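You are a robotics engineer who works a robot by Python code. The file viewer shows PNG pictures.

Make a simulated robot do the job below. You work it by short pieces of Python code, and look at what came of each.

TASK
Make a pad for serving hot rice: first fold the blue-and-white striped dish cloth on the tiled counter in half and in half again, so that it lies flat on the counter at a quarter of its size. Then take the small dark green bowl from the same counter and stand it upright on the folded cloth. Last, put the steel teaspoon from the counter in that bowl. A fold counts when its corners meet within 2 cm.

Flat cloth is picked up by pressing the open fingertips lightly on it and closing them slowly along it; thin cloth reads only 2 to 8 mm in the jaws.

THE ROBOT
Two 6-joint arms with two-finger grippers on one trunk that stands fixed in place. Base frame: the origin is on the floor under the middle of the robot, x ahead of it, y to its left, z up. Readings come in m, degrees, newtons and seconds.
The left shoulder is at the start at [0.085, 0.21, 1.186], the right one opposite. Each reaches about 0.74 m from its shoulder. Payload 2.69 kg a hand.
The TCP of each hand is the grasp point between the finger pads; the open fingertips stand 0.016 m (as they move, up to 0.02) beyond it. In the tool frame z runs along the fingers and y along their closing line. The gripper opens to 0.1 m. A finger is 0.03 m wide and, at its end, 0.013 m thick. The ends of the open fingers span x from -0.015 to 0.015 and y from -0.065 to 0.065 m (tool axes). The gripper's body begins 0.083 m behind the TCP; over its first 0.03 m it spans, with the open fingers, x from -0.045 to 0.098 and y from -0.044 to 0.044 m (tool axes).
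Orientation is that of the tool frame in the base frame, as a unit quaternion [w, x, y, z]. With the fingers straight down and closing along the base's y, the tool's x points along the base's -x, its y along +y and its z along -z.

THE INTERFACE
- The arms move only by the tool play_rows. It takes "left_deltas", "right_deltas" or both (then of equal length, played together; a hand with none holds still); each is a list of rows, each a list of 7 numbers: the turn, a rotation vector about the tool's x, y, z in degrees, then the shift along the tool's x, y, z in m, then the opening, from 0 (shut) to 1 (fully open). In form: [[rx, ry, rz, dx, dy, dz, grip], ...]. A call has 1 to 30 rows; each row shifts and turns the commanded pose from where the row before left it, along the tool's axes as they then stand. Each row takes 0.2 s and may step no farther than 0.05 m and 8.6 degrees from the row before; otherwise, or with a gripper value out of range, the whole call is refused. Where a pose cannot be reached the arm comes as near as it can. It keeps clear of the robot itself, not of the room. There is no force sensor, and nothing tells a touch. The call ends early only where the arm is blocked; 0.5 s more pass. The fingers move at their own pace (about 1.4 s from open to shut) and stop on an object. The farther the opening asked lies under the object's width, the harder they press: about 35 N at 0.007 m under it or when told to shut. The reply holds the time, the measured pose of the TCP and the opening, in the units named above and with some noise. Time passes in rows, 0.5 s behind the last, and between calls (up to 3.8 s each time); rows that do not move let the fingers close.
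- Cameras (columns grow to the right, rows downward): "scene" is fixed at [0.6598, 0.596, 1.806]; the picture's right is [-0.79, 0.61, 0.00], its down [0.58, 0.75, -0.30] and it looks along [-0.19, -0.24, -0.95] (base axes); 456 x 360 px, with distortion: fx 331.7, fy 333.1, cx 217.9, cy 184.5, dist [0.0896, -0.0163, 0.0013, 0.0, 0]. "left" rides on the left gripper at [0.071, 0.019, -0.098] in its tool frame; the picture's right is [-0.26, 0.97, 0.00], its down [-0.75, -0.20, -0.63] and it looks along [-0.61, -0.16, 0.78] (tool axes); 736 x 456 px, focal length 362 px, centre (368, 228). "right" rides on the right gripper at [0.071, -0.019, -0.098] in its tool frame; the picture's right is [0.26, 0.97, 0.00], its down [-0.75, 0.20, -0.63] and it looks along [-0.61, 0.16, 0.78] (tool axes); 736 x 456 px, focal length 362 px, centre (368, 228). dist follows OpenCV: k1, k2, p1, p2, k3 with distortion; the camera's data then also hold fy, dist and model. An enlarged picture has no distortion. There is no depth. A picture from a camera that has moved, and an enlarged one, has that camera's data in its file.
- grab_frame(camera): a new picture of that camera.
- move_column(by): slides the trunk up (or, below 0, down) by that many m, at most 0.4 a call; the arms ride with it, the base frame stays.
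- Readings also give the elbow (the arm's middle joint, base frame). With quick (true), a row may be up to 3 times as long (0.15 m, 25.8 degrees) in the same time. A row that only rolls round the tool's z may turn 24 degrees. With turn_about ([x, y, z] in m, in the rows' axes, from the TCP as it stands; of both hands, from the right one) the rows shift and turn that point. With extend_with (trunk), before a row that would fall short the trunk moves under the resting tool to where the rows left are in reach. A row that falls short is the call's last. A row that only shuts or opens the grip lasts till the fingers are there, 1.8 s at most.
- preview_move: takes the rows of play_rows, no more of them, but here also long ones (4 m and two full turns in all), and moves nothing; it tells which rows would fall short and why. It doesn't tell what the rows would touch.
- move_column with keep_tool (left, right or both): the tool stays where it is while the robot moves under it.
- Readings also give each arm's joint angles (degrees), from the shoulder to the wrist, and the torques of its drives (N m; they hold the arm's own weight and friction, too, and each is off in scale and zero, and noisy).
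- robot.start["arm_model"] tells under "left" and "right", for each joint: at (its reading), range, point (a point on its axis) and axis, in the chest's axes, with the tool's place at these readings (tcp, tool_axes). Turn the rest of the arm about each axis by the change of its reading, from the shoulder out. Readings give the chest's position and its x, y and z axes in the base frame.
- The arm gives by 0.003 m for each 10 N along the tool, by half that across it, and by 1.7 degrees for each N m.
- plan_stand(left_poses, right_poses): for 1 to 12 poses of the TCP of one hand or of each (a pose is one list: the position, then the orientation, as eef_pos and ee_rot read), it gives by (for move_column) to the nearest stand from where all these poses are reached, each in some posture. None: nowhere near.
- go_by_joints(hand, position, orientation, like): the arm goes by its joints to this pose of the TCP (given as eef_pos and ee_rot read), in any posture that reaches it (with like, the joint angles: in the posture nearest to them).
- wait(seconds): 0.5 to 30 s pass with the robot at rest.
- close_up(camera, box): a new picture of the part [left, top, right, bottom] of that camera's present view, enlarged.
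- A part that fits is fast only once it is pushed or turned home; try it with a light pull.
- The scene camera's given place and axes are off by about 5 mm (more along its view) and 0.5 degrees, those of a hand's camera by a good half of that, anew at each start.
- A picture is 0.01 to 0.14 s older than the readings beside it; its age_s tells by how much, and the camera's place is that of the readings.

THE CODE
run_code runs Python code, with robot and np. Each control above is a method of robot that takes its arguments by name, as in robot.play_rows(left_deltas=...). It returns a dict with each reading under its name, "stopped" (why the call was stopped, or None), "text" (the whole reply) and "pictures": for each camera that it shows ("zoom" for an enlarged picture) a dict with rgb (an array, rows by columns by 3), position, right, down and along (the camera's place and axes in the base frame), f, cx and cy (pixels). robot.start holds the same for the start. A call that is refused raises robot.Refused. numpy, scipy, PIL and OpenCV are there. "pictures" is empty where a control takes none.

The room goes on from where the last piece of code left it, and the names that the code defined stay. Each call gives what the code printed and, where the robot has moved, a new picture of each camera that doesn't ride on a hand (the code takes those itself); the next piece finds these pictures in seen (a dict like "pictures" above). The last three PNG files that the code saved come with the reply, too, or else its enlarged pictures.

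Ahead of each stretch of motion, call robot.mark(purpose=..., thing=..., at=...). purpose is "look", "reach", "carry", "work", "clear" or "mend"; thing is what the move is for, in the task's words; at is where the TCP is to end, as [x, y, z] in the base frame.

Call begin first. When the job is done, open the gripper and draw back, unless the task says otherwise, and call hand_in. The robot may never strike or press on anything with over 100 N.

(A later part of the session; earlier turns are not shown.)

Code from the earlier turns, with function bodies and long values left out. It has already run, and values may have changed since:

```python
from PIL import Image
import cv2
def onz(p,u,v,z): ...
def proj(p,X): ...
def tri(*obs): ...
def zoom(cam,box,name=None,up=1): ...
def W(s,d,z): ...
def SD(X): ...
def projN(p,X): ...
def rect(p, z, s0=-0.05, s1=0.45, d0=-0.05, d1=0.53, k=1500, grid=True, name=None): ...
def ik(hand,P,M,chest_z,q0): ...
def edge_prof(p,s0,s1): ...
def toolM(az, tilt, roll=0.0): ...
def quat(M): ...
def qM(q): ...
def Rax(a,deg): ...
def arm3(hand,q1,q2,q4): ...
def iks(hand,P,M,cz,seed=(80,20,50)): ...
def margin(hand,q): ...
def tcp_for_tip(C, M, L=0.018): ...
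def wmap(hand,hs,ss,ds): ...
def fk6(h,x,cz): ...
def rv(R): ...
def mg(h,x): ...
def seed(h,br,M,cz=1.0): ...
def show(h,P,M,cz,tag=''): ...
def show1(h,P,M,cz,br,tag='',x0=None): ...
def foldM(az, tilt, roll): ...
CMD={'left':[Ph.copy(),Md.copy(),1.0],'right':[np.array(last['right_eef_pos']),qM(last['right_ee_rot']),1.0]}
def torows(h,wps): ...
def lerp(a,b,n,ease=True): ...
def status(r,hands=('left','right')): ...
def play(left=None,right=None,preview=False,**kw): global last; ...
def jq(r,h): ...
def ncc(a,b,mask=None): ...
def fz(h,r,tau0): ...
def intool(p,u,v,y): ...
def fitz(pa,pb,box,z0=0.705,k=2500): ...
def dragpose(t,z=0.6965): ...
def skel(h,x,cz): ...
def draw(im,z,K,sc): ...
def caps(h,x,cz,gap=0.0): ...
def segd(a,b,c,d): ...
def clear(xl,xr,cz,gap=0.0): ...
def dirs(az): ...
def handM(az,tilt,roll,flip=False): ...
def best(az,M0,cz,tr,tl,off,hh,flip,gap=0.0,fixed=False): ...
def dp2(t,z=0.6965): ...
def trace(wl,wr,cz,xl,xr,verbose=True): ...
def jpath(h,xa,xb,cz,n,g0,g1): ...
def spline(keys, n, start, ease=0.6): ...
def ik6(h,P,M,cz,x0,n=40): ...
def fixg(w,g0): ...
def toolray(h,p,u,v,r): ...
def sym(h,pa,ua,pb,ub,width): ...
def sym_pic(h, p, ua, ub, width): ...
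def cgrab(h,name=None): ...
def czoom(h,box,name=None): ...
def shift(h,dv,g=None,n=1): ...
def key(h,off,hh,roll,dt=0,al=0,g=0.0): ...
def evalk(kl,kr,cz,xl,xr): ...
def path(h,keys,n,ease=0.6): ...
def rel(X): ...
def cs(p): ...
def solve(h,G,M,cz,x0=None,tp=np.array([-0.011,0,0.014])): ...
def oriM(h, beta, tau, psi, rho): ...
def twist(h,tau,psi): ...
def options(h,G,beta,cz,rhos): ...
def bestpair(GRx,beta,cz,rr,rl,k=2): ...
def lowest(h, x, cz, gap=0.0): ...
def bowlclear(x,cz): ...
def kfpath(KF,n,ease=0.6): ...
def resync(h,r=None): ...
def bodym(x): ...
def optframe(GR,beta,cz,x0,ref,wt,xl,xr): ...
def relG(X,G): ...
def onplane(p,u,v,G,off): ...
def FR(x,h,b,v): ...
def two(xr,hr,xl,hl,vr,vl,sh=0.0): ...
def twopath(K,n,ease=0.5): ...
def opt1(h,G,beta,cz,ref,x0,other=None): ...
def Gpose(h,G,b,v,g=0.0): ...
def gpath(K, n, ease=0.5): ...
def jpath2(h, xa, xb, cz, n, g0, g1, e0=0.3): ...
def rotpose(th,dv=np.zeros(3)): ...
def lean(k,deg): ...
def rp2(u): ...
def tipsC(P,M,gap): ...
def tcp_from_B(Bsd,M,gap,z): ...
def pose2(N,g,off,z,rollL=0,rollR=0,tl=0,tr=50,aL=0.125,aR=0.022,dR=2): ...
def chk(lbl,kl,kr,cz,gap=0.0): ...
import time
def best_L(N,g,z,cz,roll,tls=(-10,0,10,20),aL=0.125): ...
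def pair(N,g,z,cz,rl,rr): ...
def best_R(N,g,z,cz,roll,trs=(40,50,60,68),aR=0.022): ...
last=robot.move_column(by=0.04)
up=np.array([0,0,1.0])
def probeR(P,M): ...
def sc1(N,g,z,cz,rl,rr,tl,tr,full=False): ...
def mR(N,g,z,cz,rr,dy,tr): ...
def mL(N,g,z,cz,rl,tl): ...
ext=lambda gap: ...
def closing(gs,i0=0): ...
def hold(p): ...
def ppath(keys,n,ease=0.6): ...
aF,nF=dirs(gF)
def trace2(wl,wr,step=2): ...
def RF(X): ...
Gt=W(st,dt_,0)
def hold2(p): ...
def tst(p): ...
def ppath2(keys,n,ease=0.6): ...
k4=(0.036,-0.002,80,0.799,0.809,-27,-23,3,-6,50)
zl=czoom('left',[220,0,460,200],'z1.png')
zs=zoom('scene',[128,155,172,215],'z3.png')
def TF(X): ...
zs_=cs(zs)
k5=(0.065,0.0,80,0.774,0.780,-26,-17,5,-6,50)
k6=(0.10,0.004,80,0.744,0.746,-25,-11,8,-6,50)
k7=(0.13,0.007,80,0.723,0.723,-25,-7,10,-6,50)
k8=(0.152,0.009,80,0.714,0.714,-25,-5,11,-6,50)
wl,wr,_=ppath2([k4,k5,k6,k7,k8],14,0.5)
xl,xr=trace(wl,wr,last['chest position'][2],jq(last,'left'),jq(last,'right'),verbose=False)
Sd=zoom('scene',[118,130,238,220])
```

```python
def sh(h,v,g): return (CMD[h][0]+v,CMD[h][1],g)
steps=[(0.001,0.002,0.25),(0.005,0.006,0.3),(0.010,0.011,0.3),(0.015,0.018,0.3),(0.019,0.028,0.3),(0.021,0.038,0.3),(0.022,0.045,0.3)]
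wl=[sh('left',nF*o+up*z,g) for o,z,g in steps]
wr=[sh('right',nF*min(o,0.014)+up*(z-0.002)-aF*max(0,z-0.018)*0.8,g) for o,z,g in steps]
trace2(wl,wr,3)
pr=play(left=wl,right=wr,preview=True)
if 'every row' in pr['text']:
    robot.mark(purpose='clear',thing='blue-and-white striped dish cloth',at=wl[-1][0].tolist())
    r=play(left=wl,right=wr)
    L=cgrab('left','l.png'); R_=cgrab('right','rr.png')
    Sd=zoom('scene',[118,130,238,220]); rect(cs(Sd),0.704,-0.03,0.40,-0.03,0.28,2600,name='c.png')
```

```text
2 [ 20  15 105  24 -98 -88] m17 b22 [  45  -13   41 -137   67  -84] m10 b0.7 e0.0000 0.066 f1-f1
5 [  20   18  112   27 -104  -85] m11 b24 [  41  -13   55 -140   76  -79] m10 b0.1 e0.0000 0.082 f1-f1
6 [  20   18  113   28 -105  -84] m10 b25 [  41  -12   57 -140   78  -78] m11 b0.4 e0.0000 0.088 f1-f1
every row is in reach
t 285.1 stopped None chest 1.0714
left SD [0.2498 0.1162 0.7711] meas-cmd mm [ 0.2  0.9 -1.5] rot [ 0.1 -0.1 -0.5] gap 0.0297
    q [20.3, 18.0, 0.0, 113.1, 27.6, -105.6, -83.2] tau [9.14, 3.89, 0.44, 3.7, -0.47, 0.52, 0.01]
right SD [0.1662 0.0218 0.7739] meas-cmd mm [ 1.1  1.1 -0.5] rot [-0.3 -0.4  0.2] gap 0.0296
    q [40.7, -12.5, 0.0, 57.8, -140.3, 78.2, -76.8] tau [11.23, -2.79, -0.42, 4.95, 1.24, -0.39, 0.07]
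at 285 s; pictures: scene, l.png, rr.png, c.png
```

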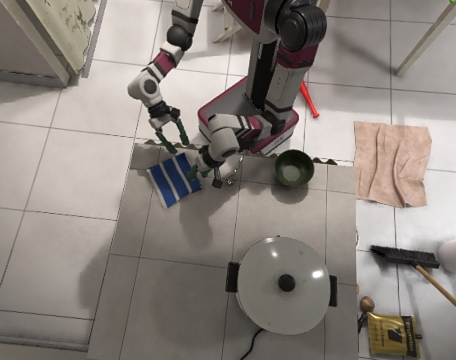

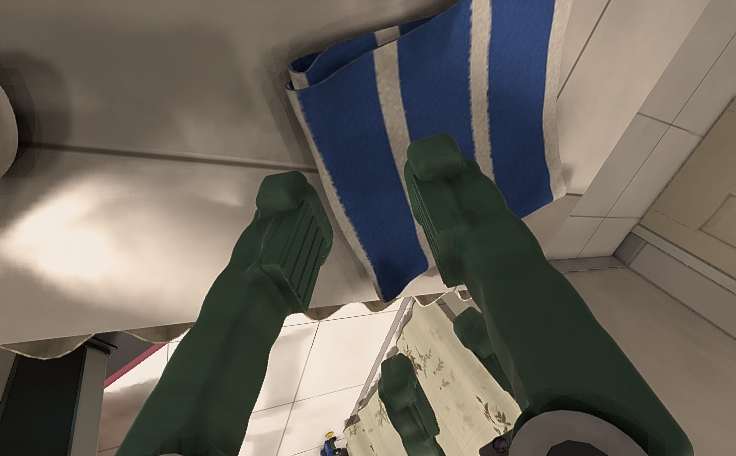

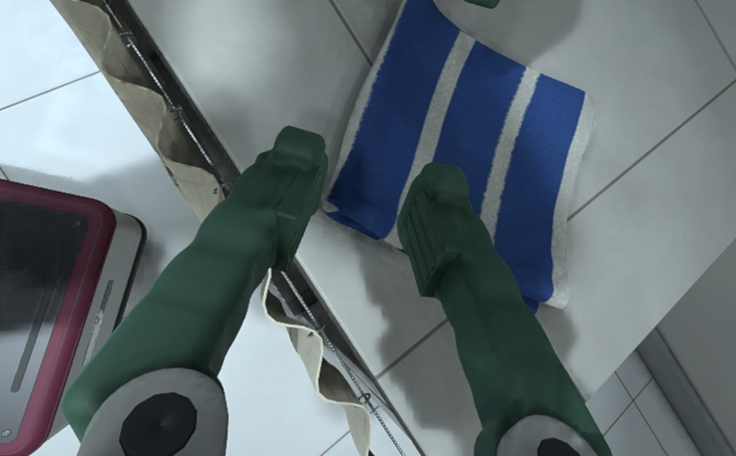

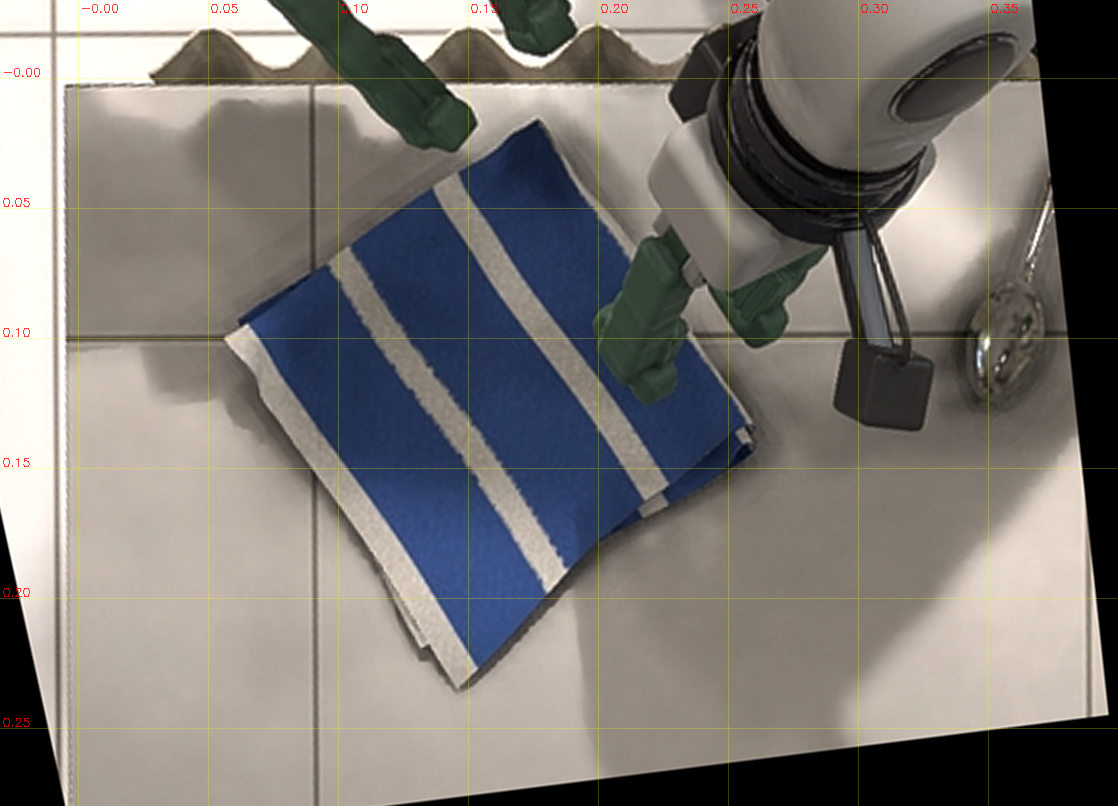

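```python
zl=czoom('left',[400,0,640,230],'z1.png'); zr=czoom('right',[420,20,700,330],'z2.png'); zs=zoom('scene',[150,185,190,217],'z3.png')
```

```text
at 285 s; pictures: z1.png, z2.png, z3.png
```

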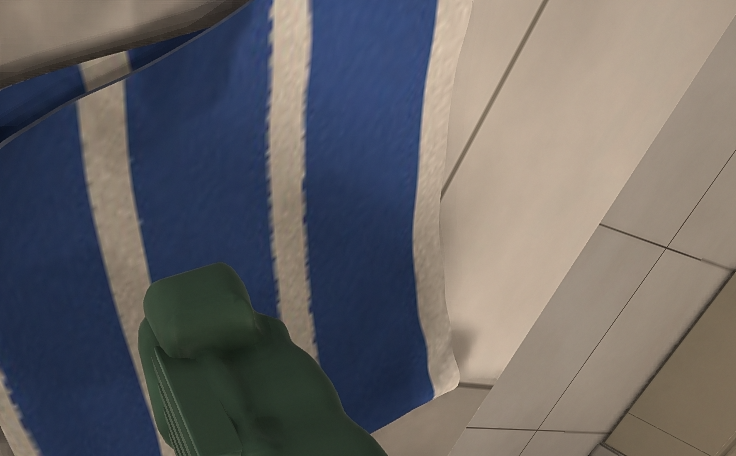

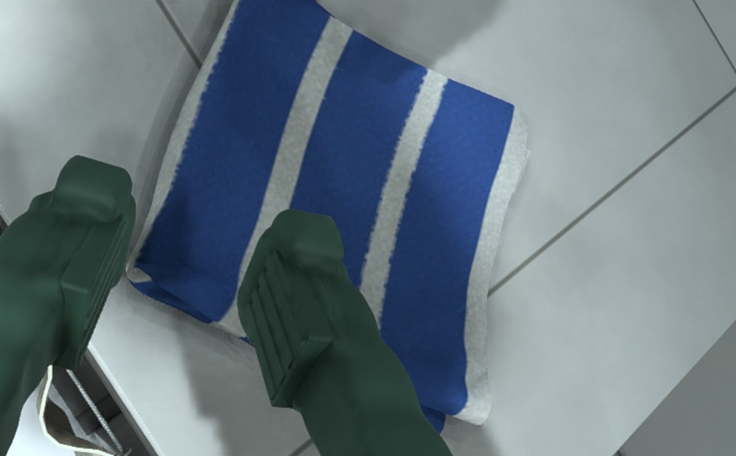

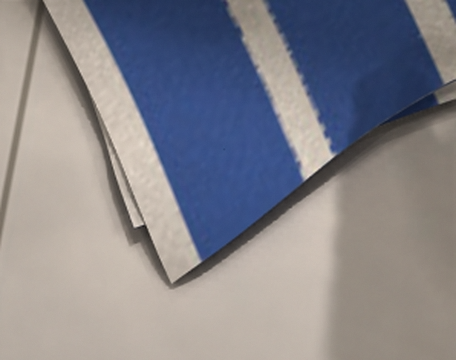

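```python
zs_=cs(zs); Sd_=cs(Sd)
def scn(s,d,z=0.704): return tuple(proj(Sd_,W(s,d,z)))
def PF(X): v=np.array(X)-Gt; return np.array([v@nF,v@aF,X[2]]).round(4)
def show(n,*o):
    X,e=tri(*o); print(n,'SD',SD(X),'PF',PF(X),e)
show('P',(zl,457,385),(zr,482,423),(Sd_,*scn(0.056,0.1005)))
show('P stripe in',(zl,434,399),(zr,455,415),(Sd_,*scn(0.0648,0.0945)))
show('A',(zr,526,112),(zs_,172,284))
show('A stripe in',(zr,514,106),(zs_,202,260))
show('B',(zr,528,152),(zs_,137,226))
show('str1 far r',(zr,448,79),(zs_,304,180)); show('str1 far l',(zr,428,68),(zs_,333,154))
show('str2 far r',(zr,353,31),(zl,127,80),(Sd_,*scn(0.217,0.1615)))
show('str2 far l',(zr,333,17),(zl,79,101),(Sd_,*scn(0.2265,0.156)))
show('Q',(zr,437,434),(Sd_,*scn(0.0615,0.0925)))
show('near ridge',(zr,132,267),(Sd_,*scn(0.177,0.016)),(L,383,301))
show('far ridge top',(L,287,88),(Sd_,*scn(0.2585,0.1335)))
```

```text
P SD [0.0615 0.1085 0.7236] PF [ 0.0304 -0.0039  0.7236] [0.0014, 0.0002, 0.0014]
P stripe in SD [0.0697 0.102  0.7225] PF [ 0.0409 -0.0046  0.7225] [0.0019, 0.0012, 0.0011]
A SD [0.1483 0.2355 0.7064] PF [0.0287 0.1498 0.7064] [0.0013, 0.0013]
A stripe in SD [0.1552 0.2275 0.7086] PF [0.0389 0.1473 0.7086] [0.0001, 0.0001]
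B SD [0.1338 0.2197 0.7089] PF [0.0259 0.1286 0.7089] [0.0001, 0.0001]
str1 far r SD [0.1819 0.1995 0.7101] PF [0.0769 0.1397 0.7101] [0.0002, 0.0002]
str1 far l SD [0.1901 0.1908 0.7121] PF [0.0885 0.1372 0.7121] [0.0007, 0.0007]
str2 far r SD [0.2199 0.1657 0.712 ] PF [0.1274 0.1337 0.712 ] [0.0004, 0.0023, 0.0026]
str2 far l SD [0.2292 0.1598 0.712 ] PF [0.1384 0.1343 0.712 ] [0.0005, 0.0022, 0.0023]
Q SD [0.0642 0.0957 0.713 ] PF [ 0.04   -0.0129  0.713 ] [0.0003, 0.0003]
near ridge SD [0.1815 0.0248 0.7235] PF [ 0.1767 -0.0037  0.7235] [0.0008, 0.0014, 0.0009]
far ridge top SD [0.259  0.1344 0.6994] PF [0.1774 0.1305 0.6994] [0.0024, 0.0024]
at 285 s; pictures: none, as the robot has not moved
```

```python
t0=time.time(); cz=last['chest position'][2]; xl0=jq(last,'left')
camL=np.array([0.071,0.019,-0.098]); cR_=np.array([-0.26,0.97,0.0]); cD_=np.array([-0.75,-0.20,-0.63]); cA_=np.array([-0.61,-0.16,0.78])
def PFi(x,a,z): return Gt+nF*x+aF*a+np.array([0,0,z])
Xc=PFi(0.035,0.135,0.703); COOK=W(0.535,0.427,0.70); HND=W(0.395,0.42,0.70)
def cookclear(x,c):
    return min(min(segd(p0,p1,COOK,COOK+[0,0,0.25])-rad-0.13,segd(p0,p1,HND,HND+[0,0,0.25])-rad-0.05) for p0,p1,rad in caps('left',x,c).values())
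res=[]
for az in (50,65,80):
 for tl in (-30,-15,0):
  for ro in (-35,-50,-62):
   M=foldM(az,tl,ro)
   for x_ in (0.06,0.10,0.14):
    for a_ in (0.17,0.21,0.25):
     for z_ in (0.738,0.75):
      P=PFi(x_,a_,z_); C=P+M@camL; v=M.T@(Xc-C)
      if v@cA_<0.02: continue
      u_,v_=368+362*(v@cR_)/(v@cA_),228+362*(v@cD_)/(v@cA_)
      if not(30<u_<706 and 20<v_<436): continue
      x,e,ps=ik6('left',P,M,cz,xl0,30)
      if e>5e-4 or mg('left',x)<4 or bodym(x)<0 or x[2]<15: continue
      lo=lowest('left',x,cz)[0]
      if lo<0.018 or cookclear(x,cz)<0.04 or bowlclear(x,cz)<0.03: continue
      c=PF(C); res.append((round((c[1]-0.135)/(c[2]-0.703),2),az,tl,ro,x_,a_,z_,c.round(3).tolist(),int(u_),int(v_),x.round(0).astype(int).tolist(),lo,round(cookclear(x,cz),3)))
res.sort(reverse=True)
for x in res[:16]: print(x)
print(time.time()-t0)
```

```text
(np.float64(2.47), 80, -30, -62, 0.1, 0.21, 0.738, [0.135, 0.32, 0.778], 379, 149, [30, 40, 52, 99, -60, -153], 0.02, np.float64(0.045))
(np.float64(2.28), 80, -30, -50, 0.1, 0.21, 0.738, [0.126, 0.32, 0.784], 404, 145, [34, 39, 53, 86, -67, -137], 0.026, np.float64(0.044))
(np.float64(2.15), 80, -30, -35, 0.14, 0.21, 0.738, [0.153, 0.32, 0.789], 485, 101, [30, 41, 64, 78, -78, -119], 0.034, np.float64(0.046))
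(np.float64(2.15), 80, -30, -35, 0.1, 0.21, 0.738, [0.113, 0.32, 0.789], 437, 147, [44, 37, 41, 74, -78, -129], 0.034, np.float64(0.045))
(np.float64(2.13), 80, -30, -62, 0.1, 0.21, 0.75, [0.135, 0.32, 0.79], 361, 145, [29, 41, 56, 98, -60, -149], 0.032, np.float64(0.045))
(np.float64(2.07), 65, -15, -62, 0.1, 0.21, 0.738, [0.132, 0.316, 0.791], 393, 151, [28, 39, 58, 93, -59, -152], 0.021, np.float64(0.049))
(np.float64(1.99), 80, -30, -50, 0.14, 0.21, 0.75, [0.166, 0.32, 0.796], 420, 88, [22, 44, 72, 89, -65, -128], 0.038, np.float64(0.05))
(np.float64(1.99), 80, -30, -50, 0.1, 0.21, 0.75, [0.126, 0.32, 0.796], 387, 138, [33, 40, 57, 86, -67, -134], 0.038, np.float64(0.044))
(np.float64(1.94), 80, -30, -62, 0.06, 0.17, 0.738, [0.095, 0.28, 0.778], 335, 176, [35, 33, 50, 92, -57, -149], 0.02, np.float64(0.087))
(np.float64(1.93), 80, -15, -62, 0.06, 0.21, 0.738, [0.118, 0.304, 0.791], 363, 245, [27, 32, 65, 73, -44, -131], 0.021, np.float64(0.061))
(np.float64(1.9), 80, 0, -62, 0.06, 0.25, 0.738, [0.138, 0.321, 0.801], 386, 325, [25, 29, 69, 48, -35, -113], 0.022, np.float64(0.047))
(np.float64(1.89), 80, -30, -35, 0.14, 0.21, 0.75, [0.153, 0.32, 0.801], 469, 91, [30, 42, 67, 78, -79, -116], 0.046, np.float64(0.046))
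(np.float64(1.89), 80, -30, -35, 0.1, 0.21, 0.75, [0.113, 0.32, 0.801], 422, 136, [43, 38, 47, 74, -79, -125], 0.046, np.float64(0.045))
(np.float64(1.83), 65, -30, -50, 0.1, 0.17, 0.738, [0.096, 0.283, 0.784], 395, 64, [46, 36, 32, 86, -79, -156], 0.026, np.float64(0.056))
(np.float64(1.82), 65, -15, -62, 0.1, 0.21, 0.75, [0.132, 0.316, 0.803], 375, 148, [27, 40, 62, 92, -59, -149], 0.033, np.float64(0.049))
(np.float64(1.82), 65, -15, -62, 0.06, 0.21, 0.75, [0.092, 0.316, 0.803], 354, 207, [42, 37, 36, 93, -62, -161], 0.033, np.float64(0.053))
5.895802974700928
at 285 s; pictures: none, as the robot has not moved
```

```python
resync('left'); resync('right')
MLo=foldM(80,-27,-45); PLo=PFi(0.11,0.192,0.743)
wl=spline([(PFi(0.16,0.165,0.768),foldM(80,-16,-35),0.45),(PLo,MLo,0.6)],12,CMD['left'])
MR3=toolM(82,50); cR3=np.array([-0.011,0,0.0178])
PR3=PFi(0.054,0.008,0.742)-MR3@cR3
wr=spline([(PR3+up*0.012+nF*0.04-aF*0.004,MR3,0.2),(PR3,MR3,0.15)],12,CMD['right'])
trace2(wl,wr,3)
x=jq(last,'left'); o=[]
for k in wl:
    x,e,_=ik6('left',k[0],k[1],cz,x,60); o.append((round(cookclear(x,cz),3),lowest('left',x,cz,0.06)[0],bowlclear(x,cz)))
print(np.min(o,axis=0))
pr=play(left=wl,right=wr,preview=True)
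```

```text
2 [ 18  28 110  40 -94 -83] m21 b34 [  45  -11   49 -137   73  -75] m12 b3.3 e0.0000 0.114 f1-f1
5 [ 17  36 102  55 -80 -90] m35 b42 [  55   -8   32 -130   64  -77] m15 b8.5 e0.0000 0.137 f1-f-1
8 [  21   39   86   67  -70 -105] m45 b46 [  66   -7    8 -118   54  -89] m6 b13.3 e0.0095 0.154 f1-f-1
11 [  27   38   71   76  -68 -120] m47 b47 [  65   -7    8 -118   52  -90] m6 b13.5 e0.0255 0.166 f1-f-1
[0.065 0.022 0.026]
right hand would fall short: row 9, 10, 11, 12 (row 9: joint 3 at its end (1 is at the shoulder); short by 0.011 m and 0.0 degrees; the last pose is in reach with the trunk moved by -0.1 m; with extend_with the robot looks for a place from which the rows are in reach)
at 285 s; pictures: scene
```

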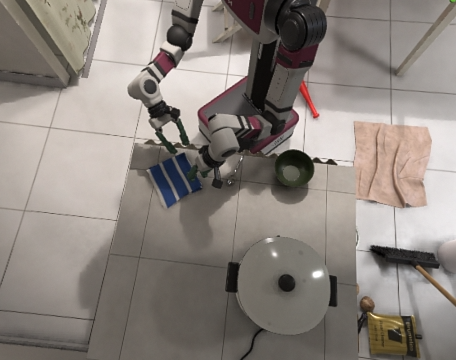

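```python
xr0=jq(last,'right')
for c in (cz,1.03):
  for az in (50,58,66,74):
    o=[]
    for tr in (45,55,62):
        M=toolM(az,tr); x,e,_=ik6('right',PFi(0.048,0.010,0.705)-M@cR3,M,c,xr0,80); o.append((x.round(0).astype(int).tolist(),round(e,3),round(bodym(x))))
    print(c,az,o)
```

```text
1.0714 50 [([64, -12, 8, -140, 30, -51], np.float64(0.003), 8), ([52, -13, 19, -128, 26, -66], np.float64(0.0), 4), ([48, -15, 19, -107, 22, -90], np.float64(0.0), 0)]
1.0714 58 [([63, -11, 8, -133, 34, -64], np.float64(0.011), 9), ([58, -12, 8, -111, 29, -86], np.float64(0.004), 6), ([54, -13, 8, -94, 28, -105], np.float64(0.004), 4)]
1.0714 66 [([63, -10, 8, -128, 38, -74], np.float64(0.02), 10), ([58, -10, 8, -110, 36, -91], np.float64(0.016), 8), ([55, -11, 8, -97, 36, -105], np.float64(0.016), 6)]
1.0714 74 [([63, -9, 8, -126, 43, -81], np.float64(0.031), 11), ([59, -9, 8, -110, 42, -96], np.float64(0.028), 10), ([56, -9, 8, -100, 42, -106], np.float64(0.03), 8)]
1.03 50 [([58, -12, 31, -154, 46, -37], np.float64(0.0), 6), ([49, -12, 39, -146, 40, -47], np.float64(0.0), 3), ([44, -13, 39, -134, 33, -61], np.float64(0.0), 1)]
1.03 58 [([64, -10, 17, -139, 43, -54], np.float64(0.0), 10), ([54, -10, 28, -131, 40, -64], np.float64(0.0), 7), ([49, -11, 29, -119, 36, -77], np.float64(0.0), 5)]
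1.03 66 [([68, -9, 8, -129, 44, -69], np.float64(0.007), 12), ([63, -9, 8, -112, 40, -86], np.float64(0.001), 11), ([59, -9, 8, -100, 40, -98], np.float64(0.0), 9)]
1.03 74 [([68, -8, 8, -126, 48, -77], np.float64(0.018), 13), ([63, -7, 8, -112, 46, -91], np.float64(0.014), 12), ([60, -8, 8, -101, 46, -101], np.float64(0.015), 11)]
at 285 s; pictures: none, as the robot has not moved
```

```python
MR3=toolM(46,54); cR3=np.array([-0.011,0,0.0164])
PR3=PFi(0.047,0.013,0.738)-MR3@cR3
wr=spline([(PR3+up*0.014+nF*0.045-aF*0.004,toolM(58,53),0.15),(PR3,MR3,0.05)],12,CMD['right'])
trace2(wl,wr,4)
x,e,_=ik6('right',PFi(0.047,0.013,0.705)-MR3@cR3,MR3,cz,xr0,80); print(x.round(0),e)
pr=play(left=wl,right=wr,preview=True)
if 'every row' in pr['text']:
    robot.mark(purpose='reach',thing='blue-and-white striped dish cloth (true up the corners)',at=wr[-1][0].tolist())
    r=play(left=wl,right=wr)
    L=cgrab('left','l.png'); R_=cgrab('right','rr.png')
    u_,v_=proj(L,PFi(0.07,0.135,0.705)); print(u_,v_)
    zl=czoom('left',[int(u_-130),max(0,int(v_-80)),int(u_+130),max(0,int(v_-80))+160],'z1.png')
```

```text
3 [ 17  31 108  45 -89 -85] m26 b37 [  39  -14   59 -143   70  -67] m9 b-1.4 e0.0000 0.120 f-1-f-1
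7 [  19   38   92   63  -73 -100] m42 b45 [  41  -14   54 -149   54  -51] m9 b-1.4 e0.0000 0.130 f1-f-1
11 [  27   38   71   76  -68 -120] m47 b47 [  49  -13   37 -152   36  -41] m10 b2.0 e0.0000 0.129 f1-f-1
[  53.  -14.   19. -137.   24.  -56.] 1.0416904605528057e-07
right hand would fall short: row 4, 5, 6, 7, 8, 9, 10, 11, 12 (row 4: the arm would meet the robot's body; short by 0.008 m and 4.0 degrees; another posture of the arm reaches the last pose; with extend_with the robot looks for a place from which the rows are in reach)
at 285 s; pictures: scene
```

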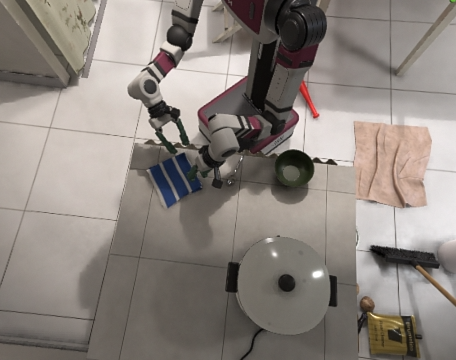

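```python
wr=spline([(PR3+up*0.014+nF*0.045-aF*0.008,toolM(66,52),0.15),(PR3,MR3,0.05)],12,CMD['right'])
trace2(wl,wr,3)
pr=play(left=wl,right=wr,preview=True)
if 'every row' in pr['text']:
    robot.mark(purpose='reach',thing='blue-and-white striped dish cloth (true up the corners)',at=wr[-1][0].tolist())
    r=play(left=wl,right=wr)
    L=cgrab('left','l.png'); R_=cgrab('right','rr.png')
    u_,v_=proj(L,PFi(0.07,0.135,0.705)); print(u_,v_)
    zl=czoom('left',[int(u_-130),max(0,int(v_-80)),int(u_+130),max(0,int(v_-80))+160],'z1.png')
```

```text
2 [ 18  28 110  40 -94 -83] m21 b34 [  43  -12   52 -139   70  -71] m11 b1.9 e0.0000 0.113 f1-f-1
5 [ 17  36 102  55 -80 -90] m35 b42 [  46  -11   47 -140   59  -61] m12 b2.8 e0.0000 0.127 f1-f-1
8 [  21   39   86   67  -70 -105] m45 b46 [  47  -12   42 -146   46  -50] m11 b2.4 e0.0000 0.131 f1-f-1
11 [  27   38   71   76  -68 -120] m47 b47 [  49  -13   37 -152   36  -41] m10 b2.0 e0.0000 0.129 f1-f-1
every row is in reach
t 288.5 stopped None chest 1.0714
left SD [0.2377 0.2236 0.7447] meas-cmd mm [ 1.1 -0.8  1.7] rot [-0.  -0.   0.3] gap 0.0623
    q [27.2, 37.8, 0.0, 71.1, 75.4, -67.8, -119.4] tau [9.99, 6.69, 0.32, 3.86, -0.06, 0.24, 0.08]
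right SD [0.0849 0.1044 0.7572] meas-cmd mm [-1.3 -1.   0.7] rot [ 0.4 -0.  -0. ] gap 0.0065
    q [48.9, -13.4, 0.0, 38.3, -151.7, 37.3, -40.6] tau [11.95, -2.02, -0.93, 5.63, 0.91, -0.69, 0.04]
377.4480629719748 172.4940230077057
at 288 s; pictures: scene, l.png, rr.png, z1.png
```

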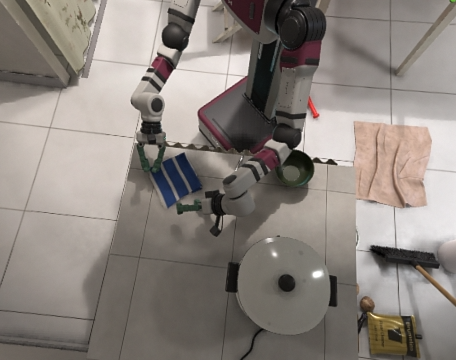

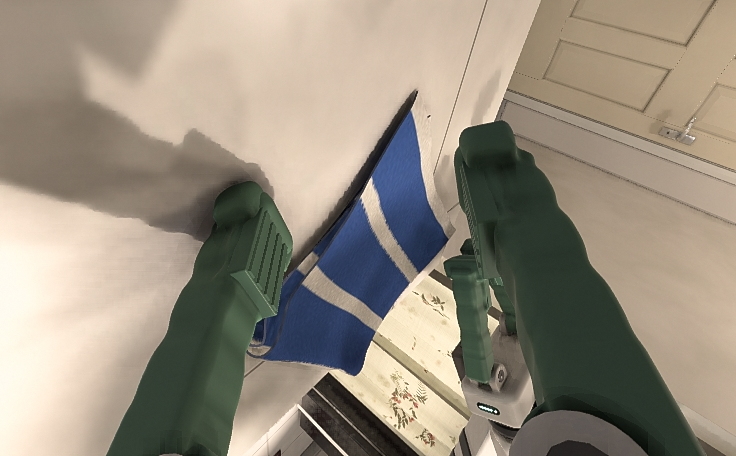

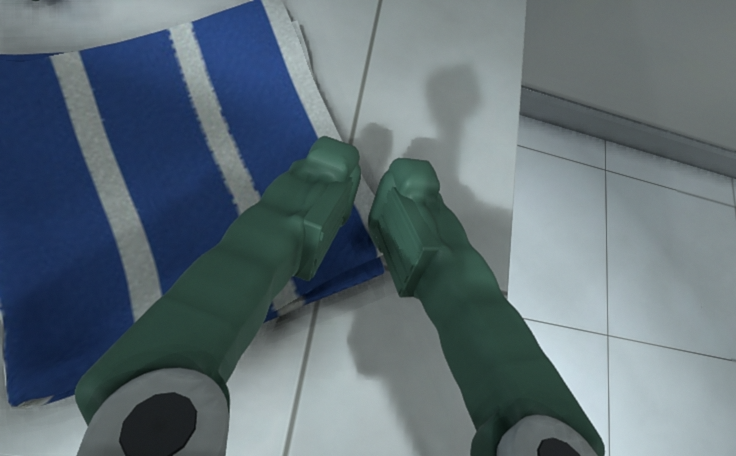

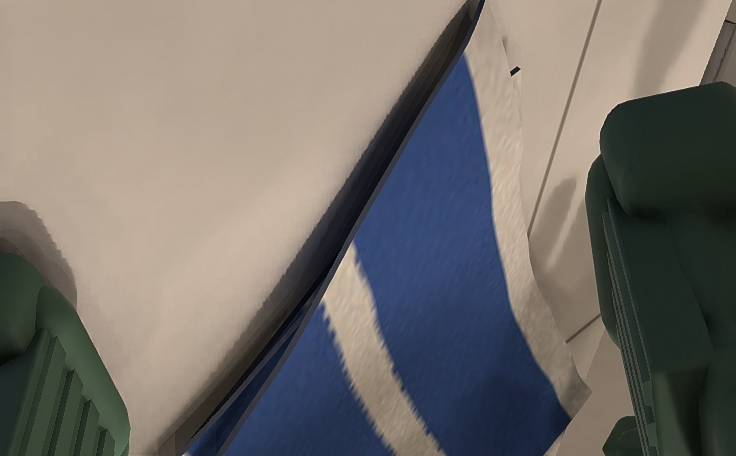

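```python
def bright(p,name,gam_=0.45,gain=1.6):
    im=(np.clip(p['rgb']/255.0*gain,0,1)**gam_*255).astype(np.uint8); im=cv2.resize(im,None,fx=1.6,fy=1.6,interpolation=cv2.INTER_CUBIC); Image.fromarray(im).save(name)
za=czoom('left',[345,85,465,175]); bright(za,'z1.png')
zb=czoom('left',[280,160,420,285]); bright(zb,'z2.png')
zr=czoom('right',[230,0,400,130],'z3.png')
```

```text
at 288 s; pictures: z1.png, z2.png, z3.png
```

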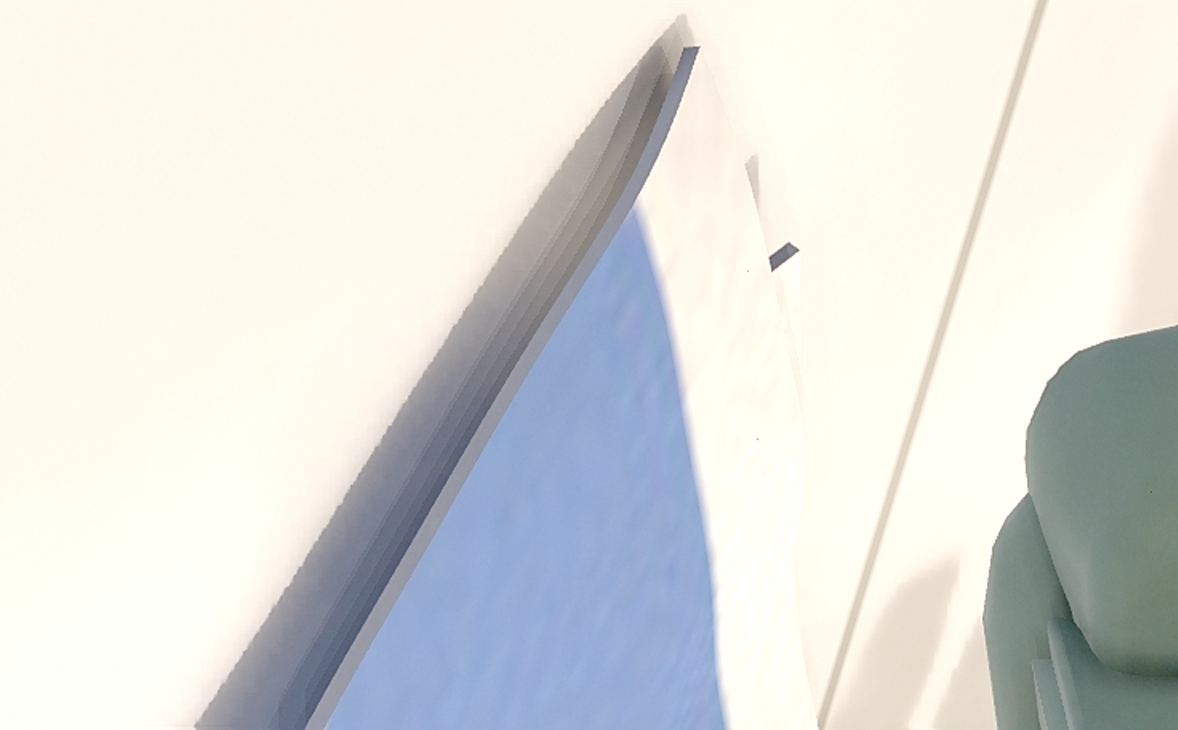

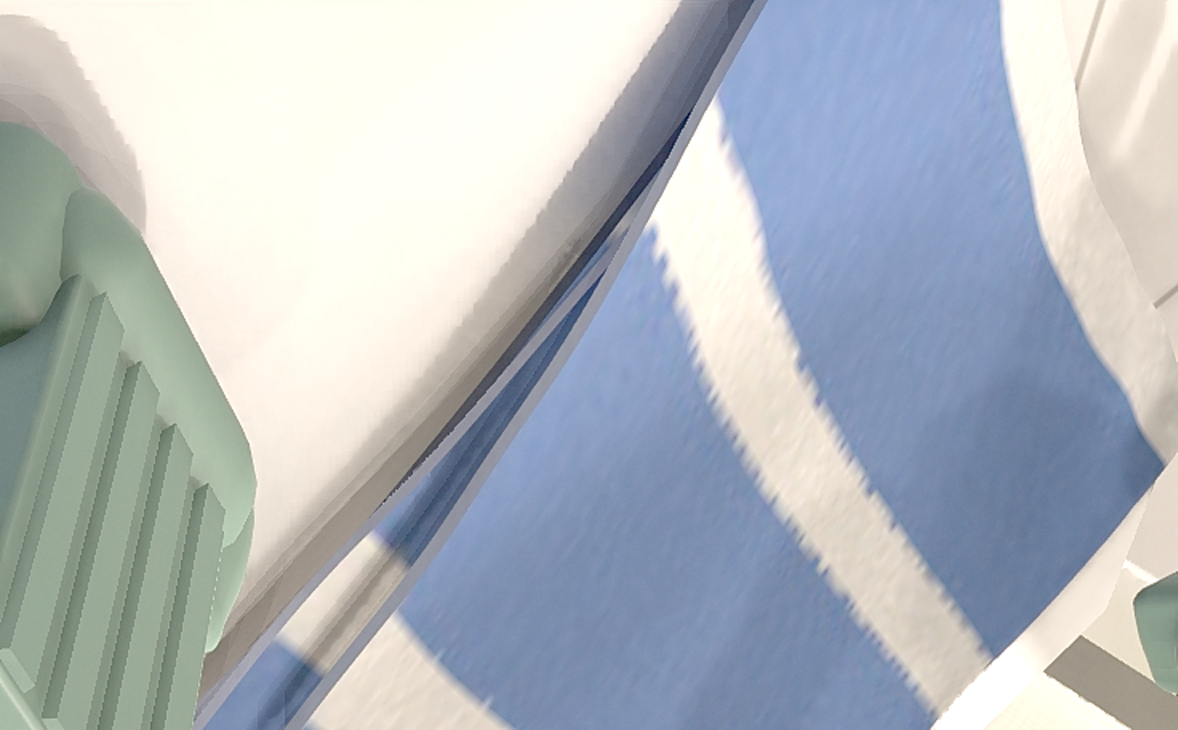

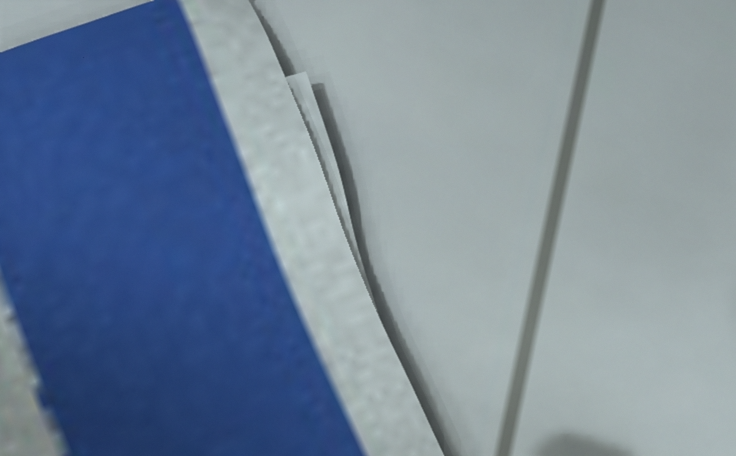

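```python
print('cam',PF(zb['position']))
zc=czoom('left',[315,170,385,250]); bright(zc,'z1.png',0.5,2.2)
for nm,uv,z in (('dark1',(385,497),0.700),('dark2',(540,305),0.700),('dark3',(688,112),0.700),('Bedge1',(285,630),0.707),('Bedge2',(470,420),0.707),('Bedge3',(605,265),0.707),('Aedge',(400,605),0.712),('Aedge2',(655,222),0.712)):
    print(nm,PF(onz(zb,uv[0]/1.6,uv[1]/1.6,z)))
for nm,uv,z in (('A',(698,47),0.7064),('B',(798,250),0.7089),('limit',(620,200),0.701),('limit',(450,470),0.701)):
    print(nm,PF(onz(za,uv[0]/1.6,uv[1]/1.6,z)))
show('B',(za,798/1.6,250/1.6),(zr,305,72)); show('A',(za,698/1.6,47/1.6),(zs_,172,284))
```

```text
cam [0.1301 0.2969 0.7945]
dark1 [0.1201 0.1304 0.7   ]
dark2 [0.0976 0.1299 0.7   ]
dark3 [0.0746 0.1305 0.7   ]
Bedge1 [0.1344 0.1421 0.707 ]
Bedge2 [0.1111 0.1395 0.707 ]
Bedge3 [0.0929 0.1376 0.707 ]
Aedge [0.1271 0.1383 0.712 ]
Aedge2 [0.0891 0.1445 0.712 ]
A [0.03   0.1562 0.7064]
B [0.0259 0.1341 0.7089]
limit [0.0336 0.1432 0.701 ]
limit [0.054  0.1388 0.701 ]
B SD [0.1349 0.2232 0.7078] PF [0.0247 0.1321 0.7078] [0.0001, 0.0001]
A SD [0.146  0.236  0.7026] PF [0.0265 0.1489 0.7026] [0.0013, 0.0013]
at 288 s; pictures: z1.png
```

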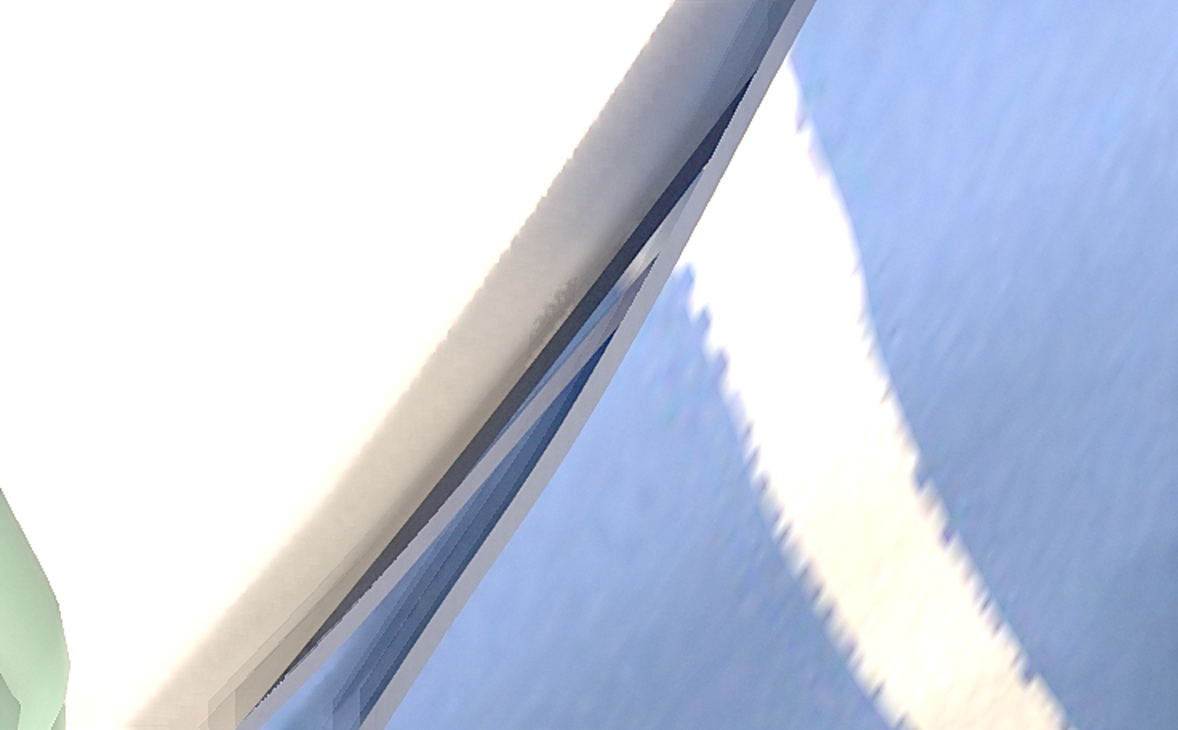

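```python
resync('right')
def kR(x,a,z): return (PFi(x,a,z)-MR3@cR3,MR3,0.05)
wr=spline([kR(0.047,0.014,0.716),kR(0.047,0.012,0.7088),kR(0.047,0.002,0.7082)],8,CMD['right'],0.3)
pr=play(right=wr,preview=True)
def look():
    global L,R_,Sd,za
    L=cgrab('left'); R_=cgrab('right','rr.png')
    za=czoom('left',[330,70,520,290],'z1.png')
    Sd=zoom('scene',[128,140,218,215]); rect(cs(Sd),0.707,0.0,0.30,-0.01,0.27,2800,name='c.png')
if 'every row' in pr['text']:
    robot.mark(purpose='work',thing='blue-and-white striped dish cloth (true up the corners)',at=wr[-1][0].tolist())
    r=play(right=wr); print(PF(np.array(r['right_eef_pos'])+qM(r['right_ee_rot'])@cR3)); look()
```

```text
every row is in reach
t 290.9 stopped None chest 1.0714
right SD [0.0783 0.0979 0.7261] meas-cmd mm [ 0.6  0.5 -0.6] rot [-0.4  0.1 -0.1] gap 0.006
    q [48.6, -12.8, 0.0, 29.8, -144.5, 29.6, -49.3] tau [12.0, -2.39, -0.8, 5.46, 0.85, -0.69, 0.08]
[0.0464 0.0026 0.7076]
at 291 s; pictures: scene, rr.png, z1.png, c.png
```

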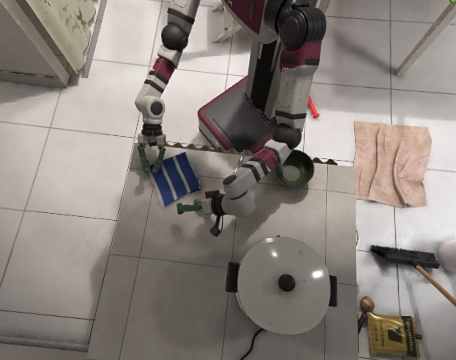

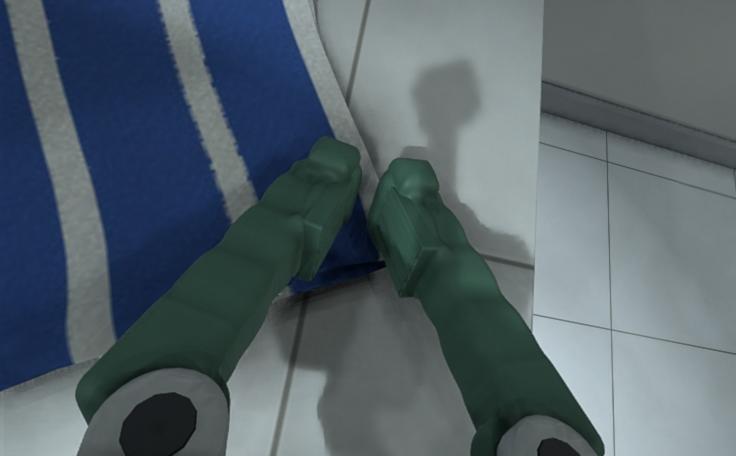

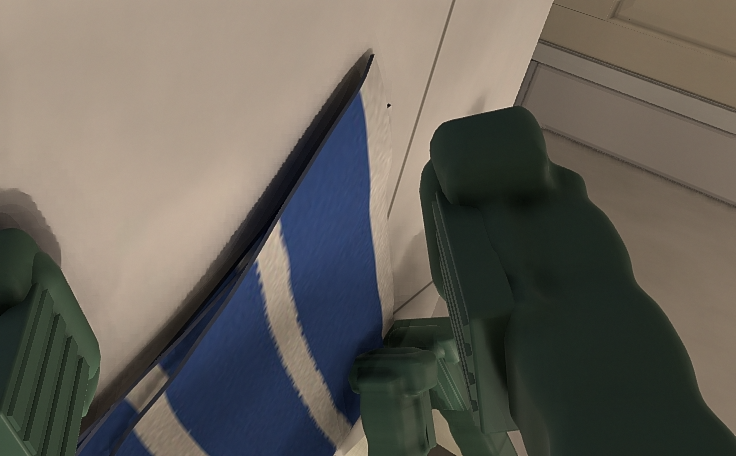

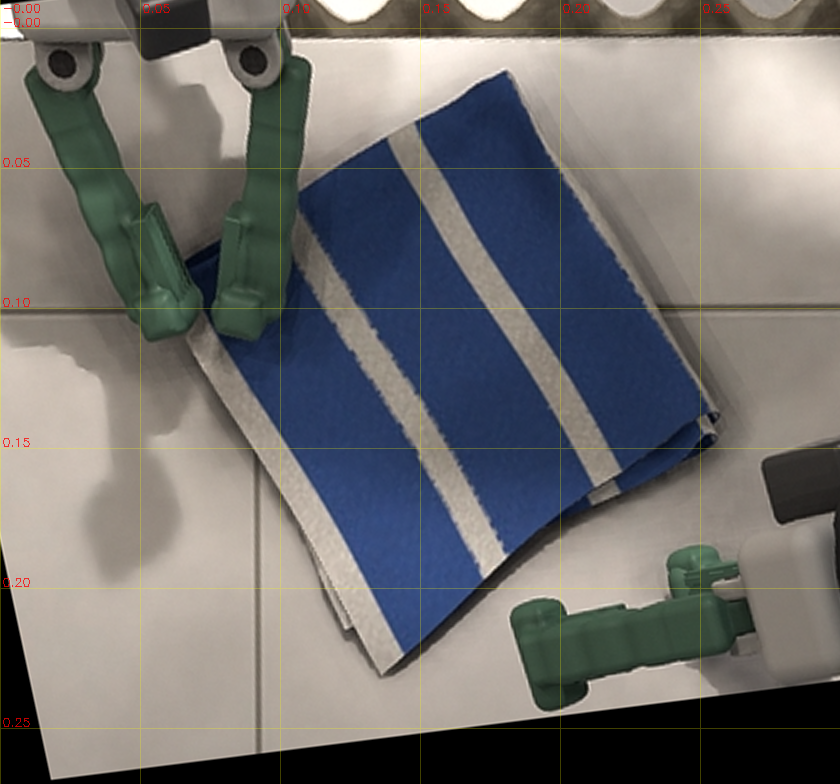

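```python
zb=czoom('left',[300,150,420,270]); bright(zb,'z1.png',0.5,2.0)
zr=czoom('right',[250,190,450,330]); bright(zr,'z2.png',0.6,1.5)
zs=zoom('scene',[136,155,166,185],'z3.png')
print('A',PF(onz(za,372,55,0.7045)),'B',PF(onz(za,390,105,0.708)))
```

```text
A [0.0261 0.1474 0.7045] B [0.0255 0.1292 0.708 ]
at 291 s; pictures: z1.png, z2.png, z3.png
```

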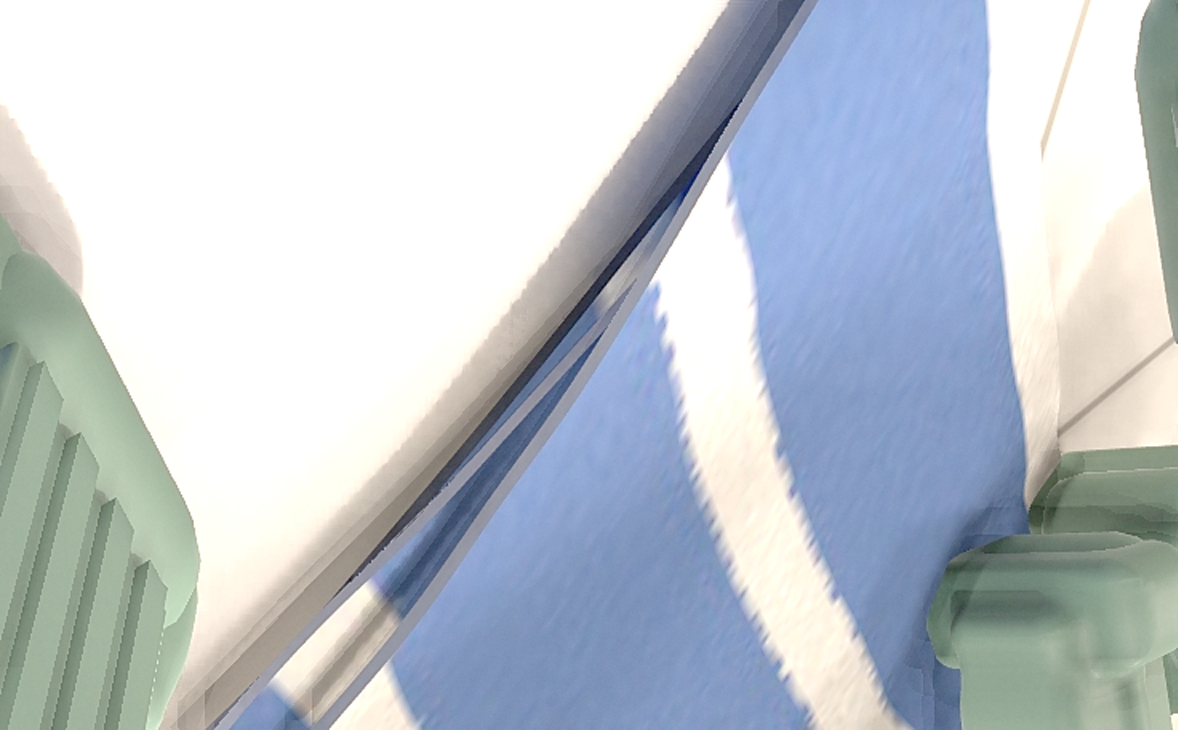

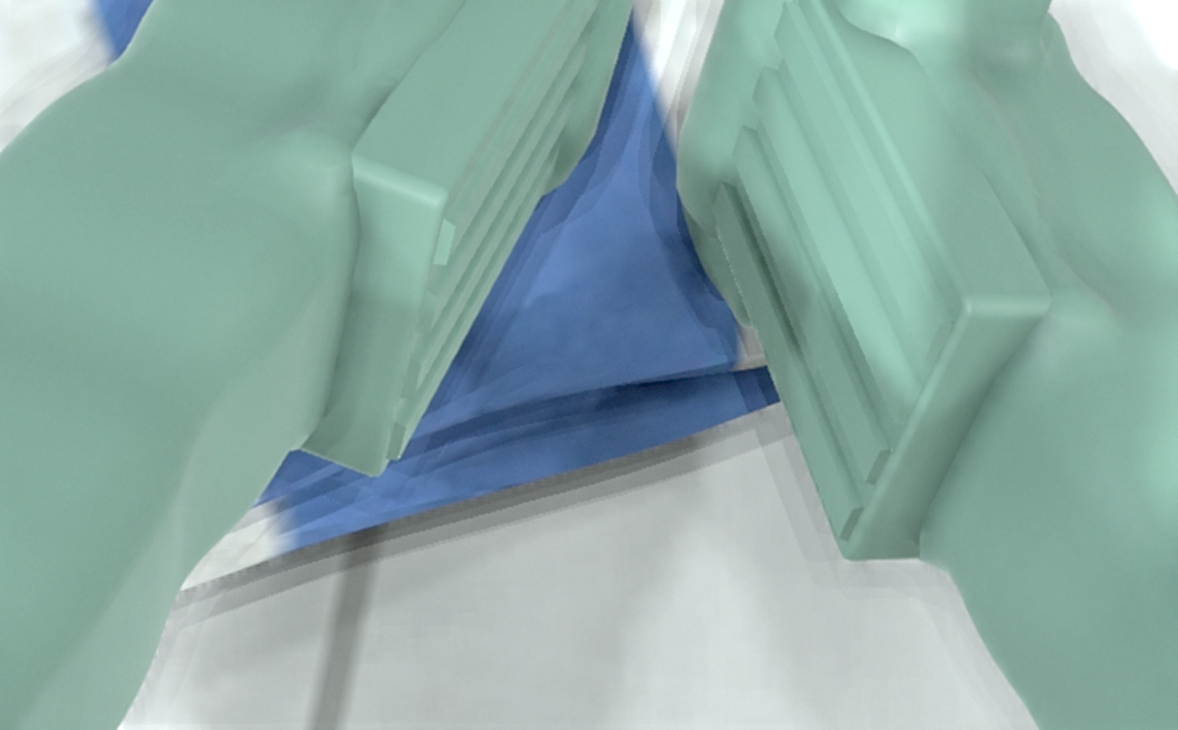

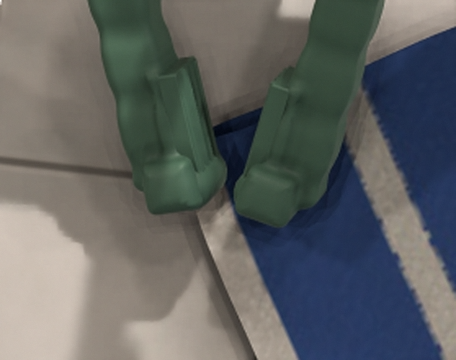

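```python
def corners():
    zs=cs(zoom('scene',[150,183,190,215],'z3.png')); return zs
wr=[kR(0.047,0.0025,0.7112),kR(0.047,0.001,0.7122),kR(0.047,-0.002,0.7122),kR(0.047,-0.005,0.7122),kR(0.047,-0.007,0.7122)]
robot.mark(purpose='work',thing='blue-and-white striped dish cloth (true up the corners)',at=wr[-1][0].tolist())
r=play(right=wr); print(PF(np.array(r['right_eef_pos'])+qM(r['right_ee_rot'])@cR3)); look()
```

```text
t 293.2 stopped None chest 1.0714
right SD [0.0724 0.0909 0.7296] meas-cmd mm [ 1.4  0.3 -1.1] rot [-0.4 -0.1 -0. ] gap 0.0026
    q [46.2, -12.1, 0.0, 35.4, -146.9, 33.4, -47.2] tau [11.83, -2.55, -0.91, 5.06, 0.94, -0.7, 0.0]
[ 0.0456 -0.0065  0.711 ]
at 293 s; pictures: scene, rr.png, z1.png, c.png
```

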